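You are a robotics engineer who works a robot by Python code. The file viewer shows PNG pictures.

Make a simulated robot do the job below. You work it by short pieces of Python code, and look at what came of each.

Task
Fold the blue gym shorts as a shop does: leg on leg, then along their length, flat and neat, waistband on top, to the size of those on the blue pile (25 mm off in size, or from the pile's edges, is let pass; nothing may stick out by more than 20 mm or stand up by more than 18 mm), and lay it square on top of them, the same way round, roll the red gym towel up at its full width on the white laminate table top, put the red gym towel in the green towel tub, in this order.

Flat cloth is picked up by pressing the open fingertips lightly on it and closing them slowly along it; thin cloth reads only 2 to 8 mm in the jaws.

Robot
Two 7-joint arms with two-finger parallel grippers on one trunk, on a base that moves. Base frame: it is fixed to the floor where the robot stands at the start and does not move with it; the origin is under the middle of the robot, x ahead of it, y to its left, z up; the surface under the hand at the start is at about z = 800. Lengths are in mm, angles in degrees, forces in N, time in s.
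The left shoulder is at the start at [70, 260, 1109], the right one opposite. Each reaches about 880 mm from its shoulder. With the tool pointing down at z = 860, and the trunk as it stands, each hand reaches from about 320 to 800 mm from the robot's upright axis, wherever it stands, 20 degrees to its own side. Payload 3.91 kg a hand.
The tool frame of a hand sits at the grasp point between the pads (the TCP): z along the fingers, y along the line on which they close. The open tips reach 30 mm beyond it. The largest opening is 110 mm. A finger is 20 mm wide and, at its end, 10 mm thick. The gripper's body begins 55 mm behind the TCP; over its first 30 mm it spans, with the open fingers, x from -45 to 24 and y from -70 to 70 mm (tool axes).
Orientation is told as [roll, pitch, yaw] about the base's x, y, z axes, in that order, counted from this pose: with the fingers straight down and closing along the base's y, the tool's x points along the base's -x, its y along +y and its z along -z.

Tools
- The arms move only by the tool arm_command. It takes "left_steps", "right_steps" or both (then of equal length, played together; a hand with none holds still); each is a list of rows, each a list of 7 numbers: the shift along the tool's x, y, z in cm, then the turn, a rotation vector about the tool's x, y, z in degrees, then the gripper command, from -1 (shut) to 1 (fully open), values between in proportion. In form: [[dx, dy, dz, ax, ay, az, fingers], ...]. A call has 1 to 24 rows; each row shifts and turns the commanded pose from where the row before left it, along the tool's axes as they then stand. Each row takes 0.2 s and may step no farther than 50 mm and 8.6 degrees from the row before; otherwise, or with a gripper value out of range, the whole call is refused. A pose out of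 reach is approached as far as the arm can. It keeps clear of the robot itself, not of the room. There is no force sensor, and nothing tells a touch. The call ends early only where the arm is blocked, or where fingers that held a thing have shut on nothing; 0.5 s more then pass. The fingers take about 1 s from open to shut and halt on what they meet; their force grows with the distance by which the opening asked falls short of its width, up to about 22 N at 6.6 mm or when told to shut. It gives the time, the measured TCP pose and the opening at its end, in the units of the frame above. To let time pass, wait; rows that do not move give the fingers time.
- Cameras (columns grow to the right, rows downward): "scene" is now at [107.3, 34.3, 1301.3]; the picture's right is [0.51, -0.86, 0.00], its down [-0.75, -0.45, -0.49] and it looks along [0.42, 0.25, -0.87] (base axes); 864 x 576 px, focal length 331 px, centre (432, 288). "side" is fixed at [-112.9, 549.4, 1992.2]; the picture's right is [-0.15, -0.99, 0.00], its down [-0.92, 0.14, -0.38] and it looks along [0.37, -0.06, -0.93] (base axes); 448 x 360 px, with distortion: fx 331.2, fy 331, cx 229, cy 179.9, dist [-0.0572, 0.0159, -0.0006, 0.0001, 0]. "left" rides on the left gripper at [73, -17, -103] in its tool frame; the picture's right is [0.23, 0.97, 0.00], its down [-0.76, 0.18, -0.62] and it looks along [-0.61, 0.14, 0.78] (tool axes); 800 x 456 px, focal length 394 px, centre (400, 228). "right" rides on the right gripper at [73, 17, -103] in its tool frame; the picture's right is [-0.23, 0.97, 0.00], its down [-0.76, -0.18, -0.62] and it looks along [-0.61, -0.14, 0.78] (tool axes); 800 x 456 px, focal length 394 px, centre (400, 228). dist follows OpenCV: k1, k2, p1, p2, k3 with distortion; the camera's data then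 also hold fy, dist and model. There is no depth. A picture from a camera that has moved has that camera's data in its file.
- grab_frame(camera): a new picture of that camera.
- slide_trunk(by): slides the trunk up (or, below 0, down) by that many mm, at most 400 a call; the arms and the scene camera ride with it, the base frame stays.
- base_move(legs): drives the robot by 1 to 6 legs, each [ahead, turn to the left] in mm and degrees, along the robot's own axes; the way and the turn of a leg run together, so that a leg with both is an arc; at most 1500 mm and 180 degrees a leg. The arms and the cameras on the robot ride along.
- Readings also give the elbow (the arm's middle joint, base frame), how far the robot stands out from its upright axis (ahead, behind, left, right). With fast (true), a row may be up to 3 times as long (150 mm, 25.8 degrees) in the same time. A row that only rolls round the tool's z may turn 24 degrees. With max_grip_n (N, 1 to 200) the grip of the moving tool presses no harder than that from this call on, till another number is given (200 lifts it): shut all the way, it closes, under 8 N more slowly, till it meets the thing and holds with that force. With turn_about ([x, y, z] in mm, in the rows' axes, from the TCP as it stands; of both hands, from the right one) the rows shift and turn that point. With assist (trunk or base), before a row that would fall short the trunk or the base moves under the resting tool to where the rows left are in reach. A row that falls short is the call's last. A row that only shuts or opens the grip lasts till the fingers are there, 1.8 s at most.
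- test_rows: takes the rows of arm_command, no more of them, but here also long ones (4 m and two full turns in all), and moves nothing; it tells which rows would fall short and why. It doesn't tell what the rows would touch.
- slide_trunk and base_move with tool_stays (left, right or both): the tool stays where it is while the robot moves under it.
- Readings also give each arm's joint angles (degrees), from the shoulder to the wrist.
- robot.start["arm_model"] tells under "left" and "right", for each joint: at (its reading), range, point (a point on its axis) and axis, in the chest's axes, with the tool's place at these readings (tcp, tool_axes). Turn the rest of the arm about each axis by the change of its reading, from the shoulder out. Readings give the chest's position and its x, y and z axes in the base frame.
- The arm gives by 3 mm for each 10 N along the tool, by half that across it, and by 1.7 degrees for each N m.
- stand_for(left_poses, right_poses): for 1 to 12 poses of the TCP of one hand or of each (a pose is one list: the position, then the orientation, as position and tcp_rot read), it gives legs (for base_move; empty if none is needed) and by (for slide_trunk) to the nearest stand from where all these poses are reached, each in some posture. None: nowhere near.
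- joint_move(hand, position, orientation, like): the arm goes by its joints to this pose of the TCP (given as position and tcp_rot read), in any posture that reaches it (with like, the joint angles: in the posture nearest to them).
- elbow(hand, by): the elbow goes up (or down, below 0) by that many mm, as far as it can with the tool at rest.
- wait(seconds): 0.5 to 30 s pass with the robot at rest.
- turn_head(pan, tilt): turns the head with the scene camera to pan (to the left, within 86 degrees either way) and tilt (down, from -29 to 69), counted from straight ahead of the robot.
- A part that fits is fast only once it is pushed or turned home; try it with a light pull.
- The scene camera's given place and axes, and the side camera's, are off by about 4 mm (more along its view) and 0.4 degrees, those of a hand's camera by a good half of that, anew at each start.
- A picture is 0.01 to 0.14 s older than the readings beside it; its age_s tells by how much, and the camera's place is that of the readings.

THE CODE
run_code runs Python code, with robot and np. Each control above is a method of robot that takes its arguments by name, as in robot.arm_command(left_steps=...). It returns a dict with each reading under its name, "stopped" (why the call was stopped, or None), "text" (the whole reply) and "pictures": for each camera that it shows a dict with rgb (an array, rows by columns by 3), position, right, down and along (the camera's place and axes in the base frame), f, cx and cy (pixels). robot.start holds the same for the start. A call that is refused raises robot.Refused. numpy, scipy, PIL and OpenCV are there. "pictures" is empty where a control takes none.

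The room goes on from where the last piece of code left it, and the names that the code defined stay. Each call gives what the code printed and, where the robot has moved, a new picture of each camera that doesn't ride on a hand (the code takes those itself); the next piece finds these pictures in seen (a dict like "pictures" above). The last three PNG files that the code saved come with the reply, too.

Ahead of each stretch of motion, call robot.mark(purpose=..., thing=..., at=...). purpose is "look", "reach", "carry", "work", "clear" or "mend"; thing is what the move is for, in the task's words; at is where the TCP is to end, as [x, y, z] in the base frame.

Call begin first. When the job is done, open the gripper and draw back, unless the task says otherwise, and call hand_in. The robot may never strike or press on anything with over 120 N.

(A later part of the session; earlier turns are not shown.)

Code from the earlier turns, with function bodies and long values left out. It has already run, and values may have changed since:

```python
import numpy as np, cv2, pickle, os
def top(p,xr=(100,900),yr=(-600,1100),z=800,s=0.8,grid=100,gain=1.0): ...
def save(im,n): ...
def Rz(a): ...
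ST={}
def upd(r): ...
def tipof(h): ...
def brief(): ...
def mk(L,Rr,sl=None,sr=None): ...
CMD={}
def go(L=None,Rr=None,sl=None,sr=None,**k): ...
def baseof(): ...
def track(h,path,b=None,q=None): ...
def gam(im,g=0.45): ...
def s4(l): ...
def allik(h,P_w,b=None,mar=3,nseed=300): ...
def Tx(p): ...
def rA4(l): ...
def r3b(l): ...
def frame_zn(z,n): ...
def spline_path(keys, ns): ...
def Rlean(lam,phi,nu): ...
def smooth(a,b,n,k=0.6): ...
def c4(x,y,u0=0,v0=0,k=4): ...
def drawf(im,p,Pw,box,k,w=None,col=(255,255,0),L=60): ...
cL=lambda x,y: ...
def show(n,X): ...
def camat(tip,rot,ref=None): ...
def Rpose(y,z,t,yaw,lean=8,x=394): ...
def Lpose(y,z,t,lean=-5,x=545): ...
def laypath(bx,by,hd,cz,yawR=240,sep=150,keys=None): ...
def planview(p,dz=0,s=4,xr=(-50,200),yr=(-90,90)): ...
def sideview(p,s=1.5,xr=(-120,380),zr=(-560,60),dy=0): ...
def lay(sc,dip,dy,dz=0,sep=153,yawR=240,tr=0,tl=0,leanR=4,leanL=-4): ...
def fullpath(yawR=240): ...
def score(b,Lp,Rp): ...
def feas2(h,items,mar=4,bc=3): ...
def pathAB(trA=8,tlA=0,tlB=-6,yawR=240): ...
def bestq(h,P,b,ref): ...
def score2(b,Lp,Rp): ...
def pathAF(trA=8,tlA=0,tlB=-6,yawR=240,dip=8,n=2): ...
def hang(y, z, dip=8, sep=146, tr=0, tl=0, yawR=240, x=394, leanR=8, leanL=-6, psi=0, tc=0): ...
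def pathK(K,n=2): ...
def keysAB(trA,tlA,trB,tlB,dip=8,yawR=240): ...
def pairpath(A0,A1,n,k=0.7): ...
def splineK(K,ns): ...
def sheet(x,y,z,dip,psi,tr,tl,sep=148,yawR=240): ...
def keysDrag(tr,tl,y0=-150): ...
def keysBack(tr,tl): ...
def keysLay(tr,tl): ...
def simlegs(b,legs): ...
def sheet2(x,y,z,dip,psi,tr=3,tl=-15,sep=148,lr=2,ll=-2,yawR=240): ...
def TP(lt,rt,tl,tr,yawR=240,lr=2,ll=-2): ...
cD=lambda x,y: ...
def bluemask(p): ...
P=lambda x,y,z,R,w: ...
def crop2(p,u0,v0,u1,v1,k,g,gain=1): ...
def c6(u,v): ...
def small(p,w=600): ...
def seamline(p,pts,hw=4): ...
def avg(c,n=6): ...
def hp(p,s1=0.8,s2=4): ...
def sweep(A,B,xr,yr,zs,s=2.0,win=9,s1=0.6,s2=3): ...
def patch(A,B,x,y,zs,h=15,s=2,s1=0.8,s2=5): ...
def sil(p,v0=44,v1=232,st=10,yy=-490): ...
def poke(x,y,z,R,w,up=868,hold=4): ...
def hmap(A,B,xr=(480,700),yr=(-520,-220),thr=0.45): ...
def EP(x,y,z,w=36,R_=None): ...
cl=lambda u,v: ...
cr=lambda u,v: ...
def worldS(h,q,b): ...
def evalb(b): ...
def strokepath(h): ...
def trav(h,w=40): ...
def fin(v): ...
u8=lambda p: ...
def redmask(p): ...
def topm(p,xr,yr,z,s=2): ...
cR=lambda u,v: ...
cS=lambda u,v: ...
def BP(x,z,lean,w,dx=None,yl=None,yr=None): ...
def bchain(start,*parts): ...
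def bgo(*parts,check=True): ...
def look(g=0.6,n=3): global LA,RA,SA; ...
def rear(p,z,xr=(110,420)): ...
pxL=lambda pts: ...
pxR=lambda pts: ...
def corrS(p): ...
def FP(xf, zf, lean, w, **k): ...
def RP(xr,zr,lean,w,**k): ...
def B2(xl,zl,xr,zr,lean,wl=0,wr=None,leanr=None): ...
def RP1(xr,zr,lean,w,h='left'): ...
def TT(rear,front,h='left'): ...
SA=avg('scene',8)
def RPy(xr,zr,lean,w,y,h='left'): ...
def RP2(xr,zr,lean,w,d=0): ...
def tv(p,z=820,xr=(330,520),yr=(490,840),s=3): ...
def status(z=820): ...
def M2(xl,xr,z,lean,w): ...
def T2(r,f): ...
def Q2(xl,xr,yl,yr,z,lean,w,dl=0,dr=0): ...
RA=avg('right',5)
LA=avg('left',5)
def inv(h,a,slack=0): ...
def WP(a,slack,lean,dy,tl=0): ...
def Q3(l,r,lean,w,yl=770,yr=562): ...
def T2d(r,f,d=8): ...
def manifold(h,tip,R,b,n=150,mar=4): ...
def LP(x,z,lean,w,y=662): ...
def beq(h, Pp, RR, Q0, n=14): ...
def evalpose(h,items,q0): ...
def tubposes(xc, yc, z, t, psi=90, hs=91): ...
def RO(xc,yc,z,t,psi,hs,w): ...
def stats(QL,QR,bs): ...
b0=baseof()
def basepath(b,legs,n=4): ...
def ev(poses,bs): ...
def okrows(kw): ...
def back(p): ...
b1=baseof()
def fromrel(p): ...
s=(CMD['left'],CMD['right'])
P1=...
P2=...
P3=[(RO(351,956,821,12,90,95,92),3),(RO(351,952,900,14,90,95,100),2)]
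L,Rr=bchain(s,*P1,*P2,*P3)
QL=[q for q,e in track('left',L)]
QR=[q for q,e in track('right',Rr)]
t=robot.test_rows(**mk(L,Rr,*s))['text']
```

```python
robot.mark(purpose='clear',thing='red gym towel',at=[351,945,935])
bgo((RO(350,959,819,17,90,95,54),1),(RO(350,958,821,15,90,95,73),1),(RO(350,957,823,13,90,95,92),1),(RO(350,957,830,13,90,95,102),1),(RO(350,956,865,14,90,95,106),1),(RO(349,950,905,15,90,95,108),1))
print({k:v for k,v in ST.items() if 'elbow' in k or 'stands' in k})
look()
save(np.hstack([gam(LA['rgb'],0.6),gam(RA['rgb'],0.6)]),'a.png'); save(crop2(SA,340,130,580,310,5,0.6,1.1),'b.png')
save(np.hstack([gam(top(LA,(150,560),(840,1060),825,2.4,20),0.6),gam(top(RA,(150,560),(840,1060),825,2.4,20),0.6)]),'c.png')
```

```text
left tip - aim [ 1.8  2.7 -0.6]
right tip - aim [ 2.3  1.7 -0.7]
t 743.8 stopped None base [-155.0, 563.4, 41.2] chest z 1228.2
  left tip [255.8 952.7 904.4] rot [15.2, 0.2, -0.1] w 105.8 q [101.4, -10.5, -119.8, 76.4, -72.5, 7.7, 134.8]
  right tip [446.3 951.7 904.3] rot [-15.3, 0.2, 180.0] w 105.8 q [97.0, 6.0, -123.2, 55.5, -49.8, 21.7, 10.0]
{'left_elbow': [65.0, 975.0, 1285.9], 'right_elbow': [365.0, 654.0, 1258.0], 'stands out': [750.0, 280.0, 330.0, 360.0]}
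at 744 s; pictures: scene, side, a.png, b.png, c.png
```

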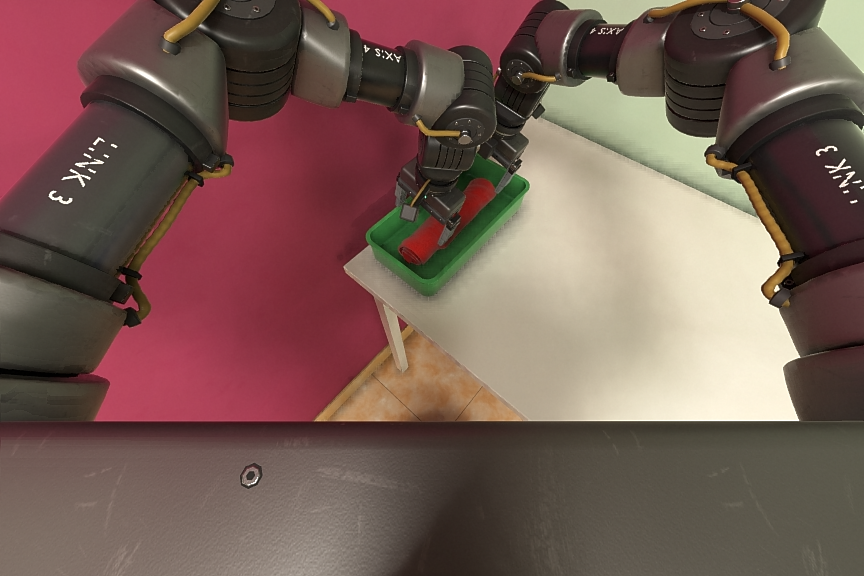

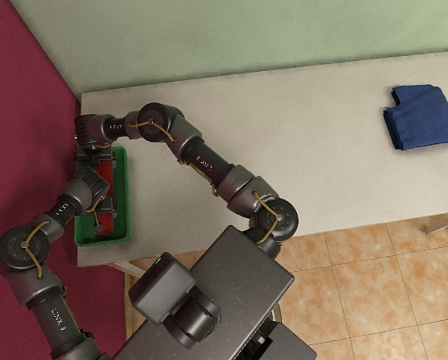

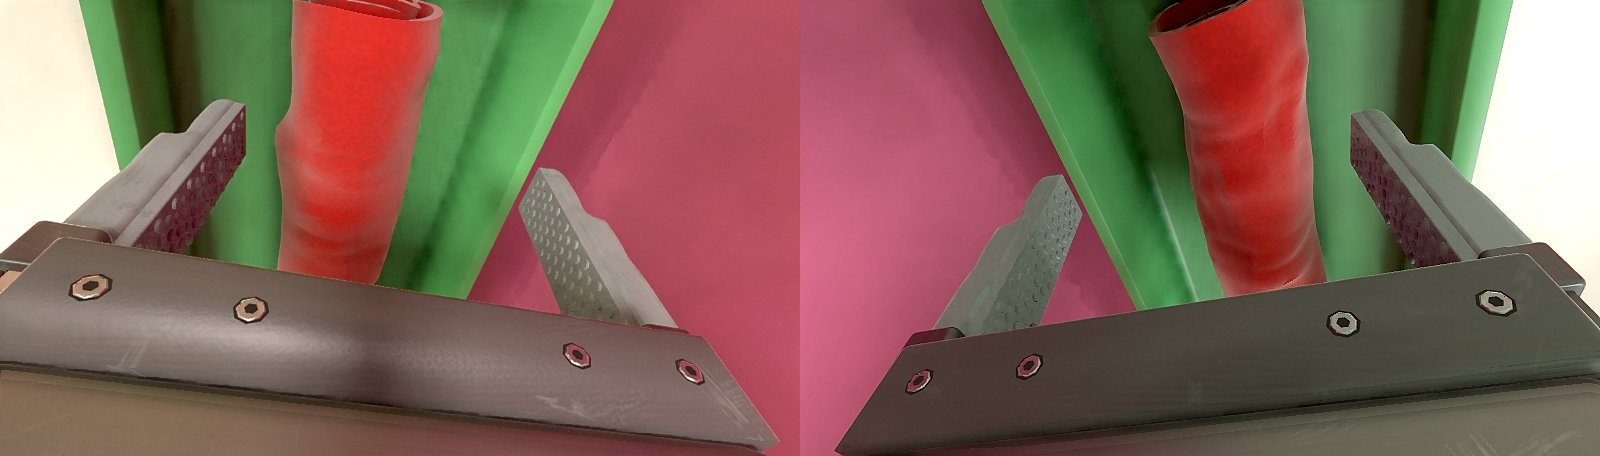

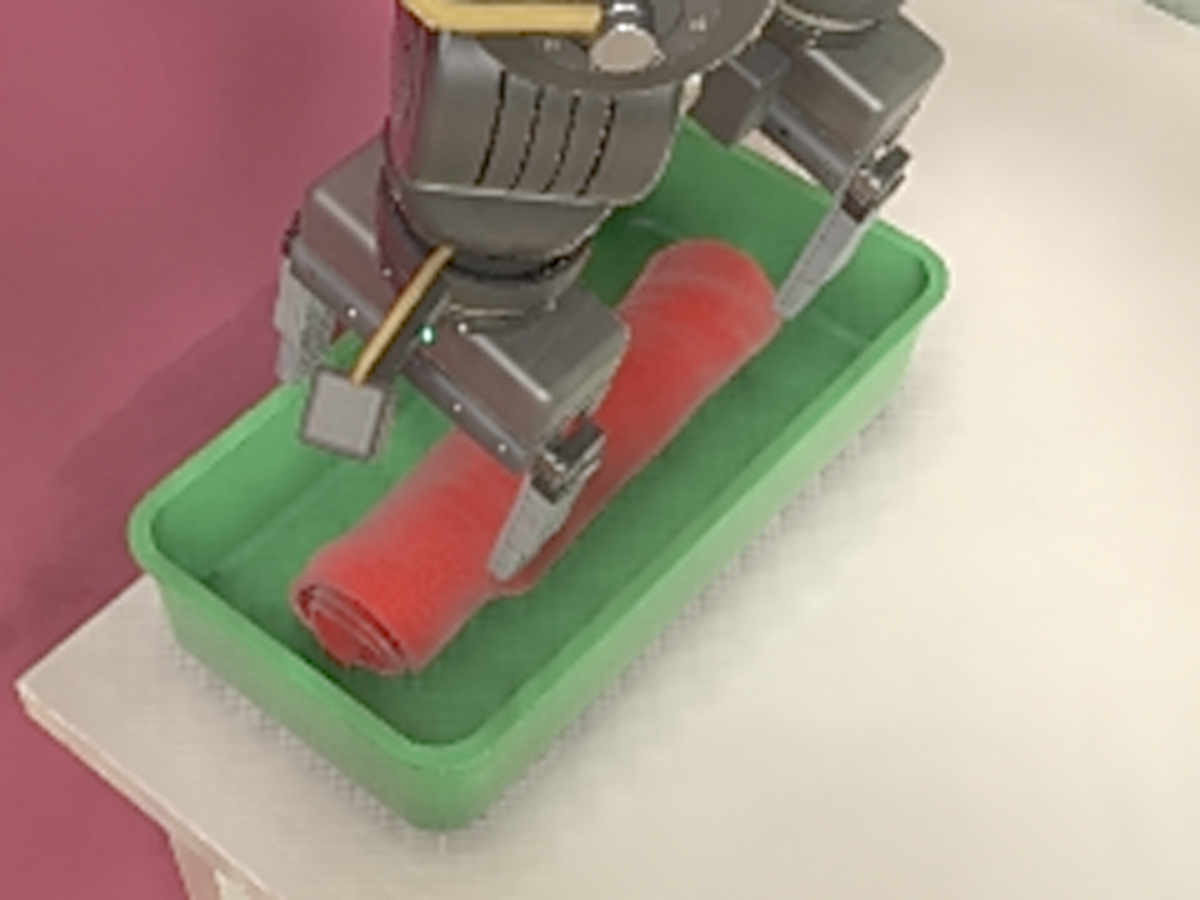

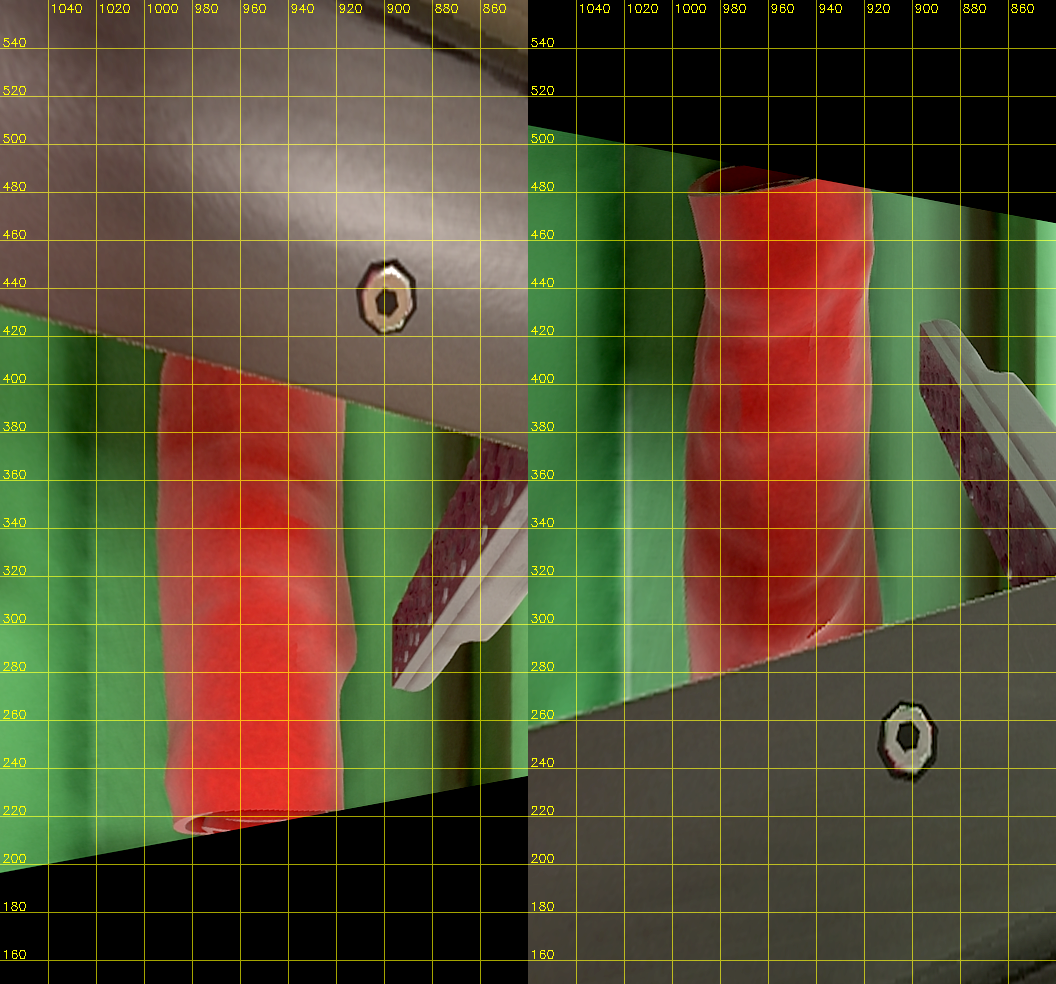

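```python
s=(CMD['left'],CMD['right'])
def sh(p,d): return (p[0]+np.array(d,float),p[1],110)
e1=RO(340,932,945,14,88,97,110); e2=RO(318,862,1005,8,80,105,110)
L,Rr=bchain(s,(e1,1),(e2,3))
stats([q for q,e in track('left',L)],[q for q,e in track('right',Rr)],[b1]*len(L))
t=robot.test_rows(**mk(L,Rr,*s))['text'];print(t[:500]); assert 'every row is in reach' in t and okrows(mk(L,Rr,*s))
robot.mark(purpose='clear',thing='red gym towel',at=[300,961,1035])
go(L,Rr,sl=s[0],sr=s[1])
look(); sd=avg('side',6)
save(np.hstack([gam(LA['rgb'],0.6),gam(RA['rgb'],0.6)]),'a.png'); save(crop2(SA,340,130,580,310,5,0.6,1.1),'b.png')
save(np.hstack([crop2(sd,60,130,160,260,6,0.7,1.1),crop2(sd,348,50,448,180,6,0.7,1.1)]),'c.png')
```

```text
0 elbY 967 maxY 1025 maxX 542 [110, -10, -122, 85, -67, 14, 140] [101, 10, -118, 64, -56, 19, 13] pair 92 body 29 70
1 elbY 967 maxY 1025 maxX 536 [113, -9, -121, 90, -66, 16, 141] [104, 14, -117, 71, -60, 17, 18] pair 99 body 28 75
2 elbY 966 maxY 1024 maxX 530 [116, -8, -119, 94, -64, 18, 141] [108, 16, -117, 78, -62, 18, 23] pair 104 body 27 79
3 elbY 965 maxY 1023 maxX 523 [119, -8, -117, 97, -63, 20, 142] [112, 19, -119, 84, -63, 19, 28] pair 110 body 25 81
every row is in reach
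left tip - aim [ 0.7  1.2 -0.5]
right tip - aim [ 1.2  0.8 -0.6]
t 746.1 stopped None base [-154.9, 563.4, 41.2] chest z 1229.8
  left tip [ 215.3  881.4 1004.5] rot [8.1, 0.2, -9.7] w 109.8 q [116.5, -6.7, -113.1, 96.9, -67.8, 18.2, 140.9]
  right tip [ 422.6  844.6 1004.4] rot [-8.0, 0.2, 170.0] w 109.8 q [110.2, 19.5, -115.2, 84.2, -66.3, 17.0, 27.0]
at 746 s; pictures: scene, side, a.png, b.png, c.png
```

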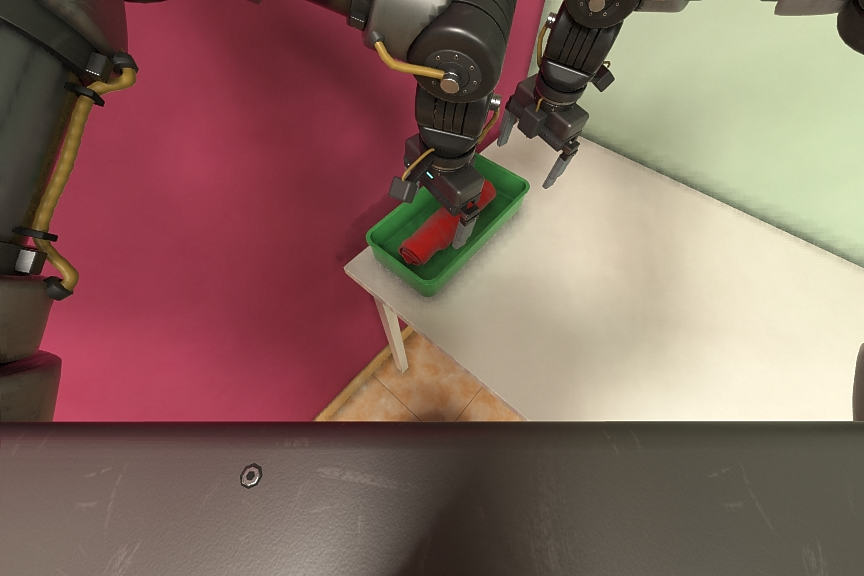

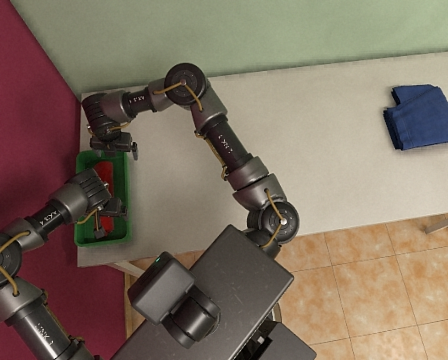

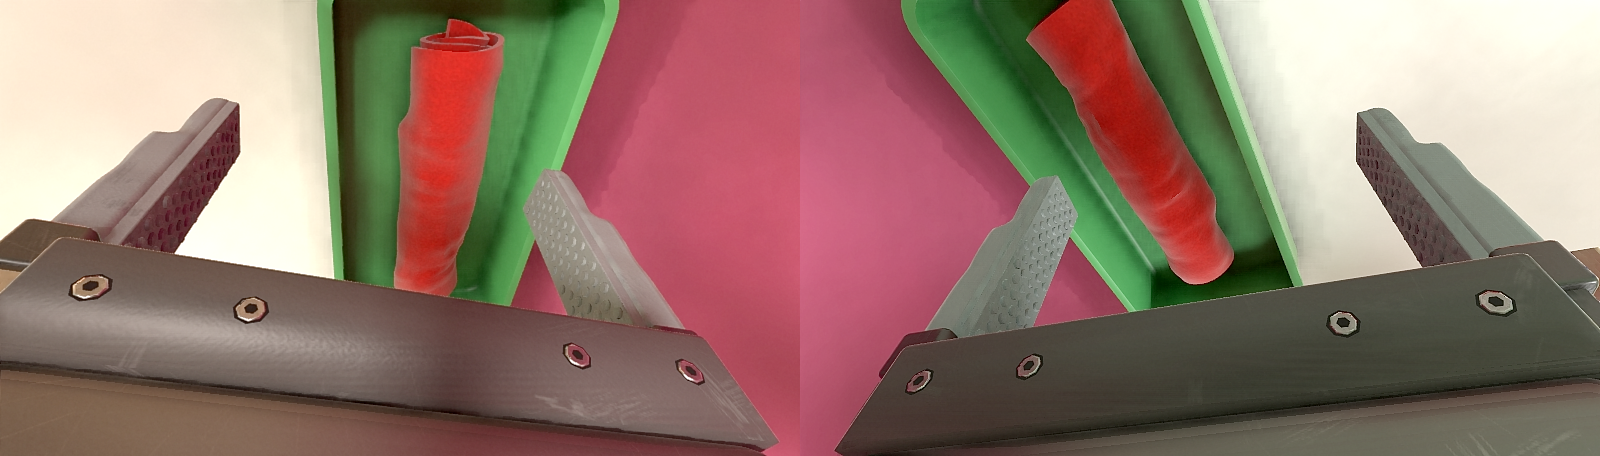

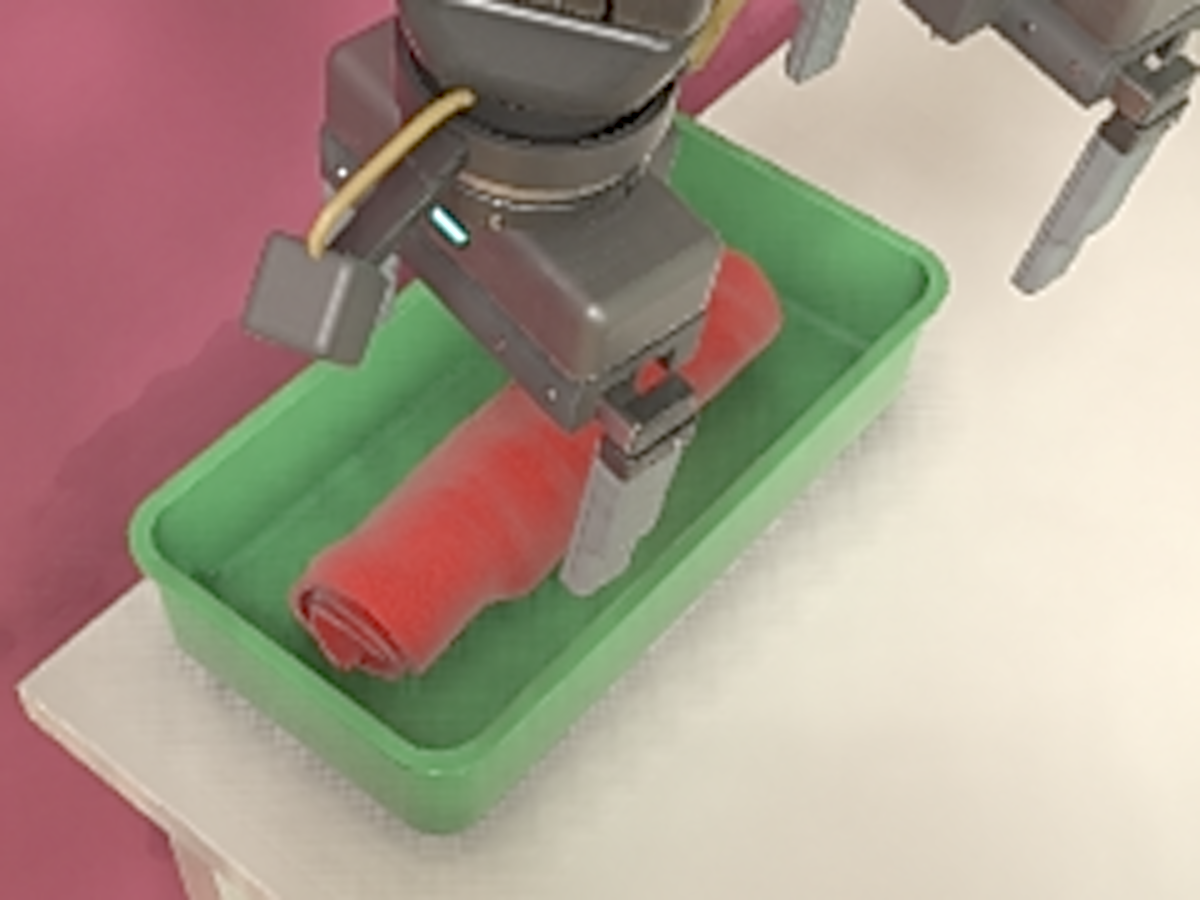

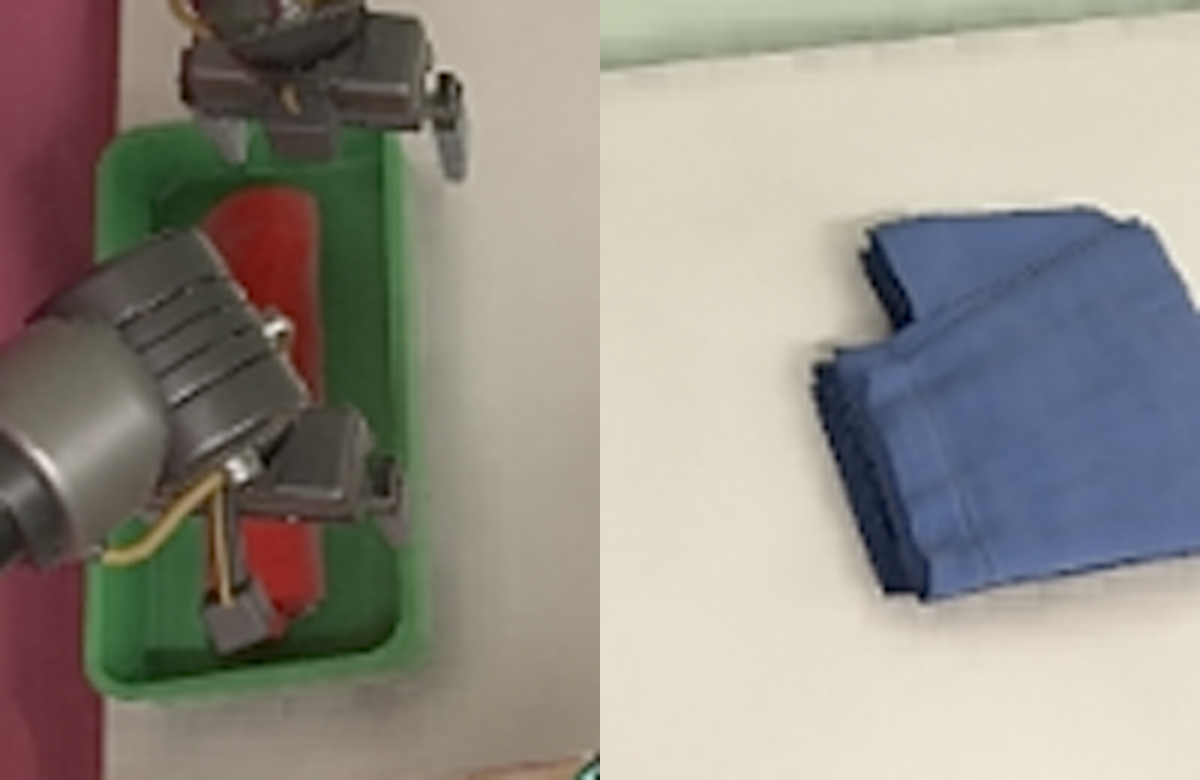

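Request:
hand_in()

```text
Handed in.
```

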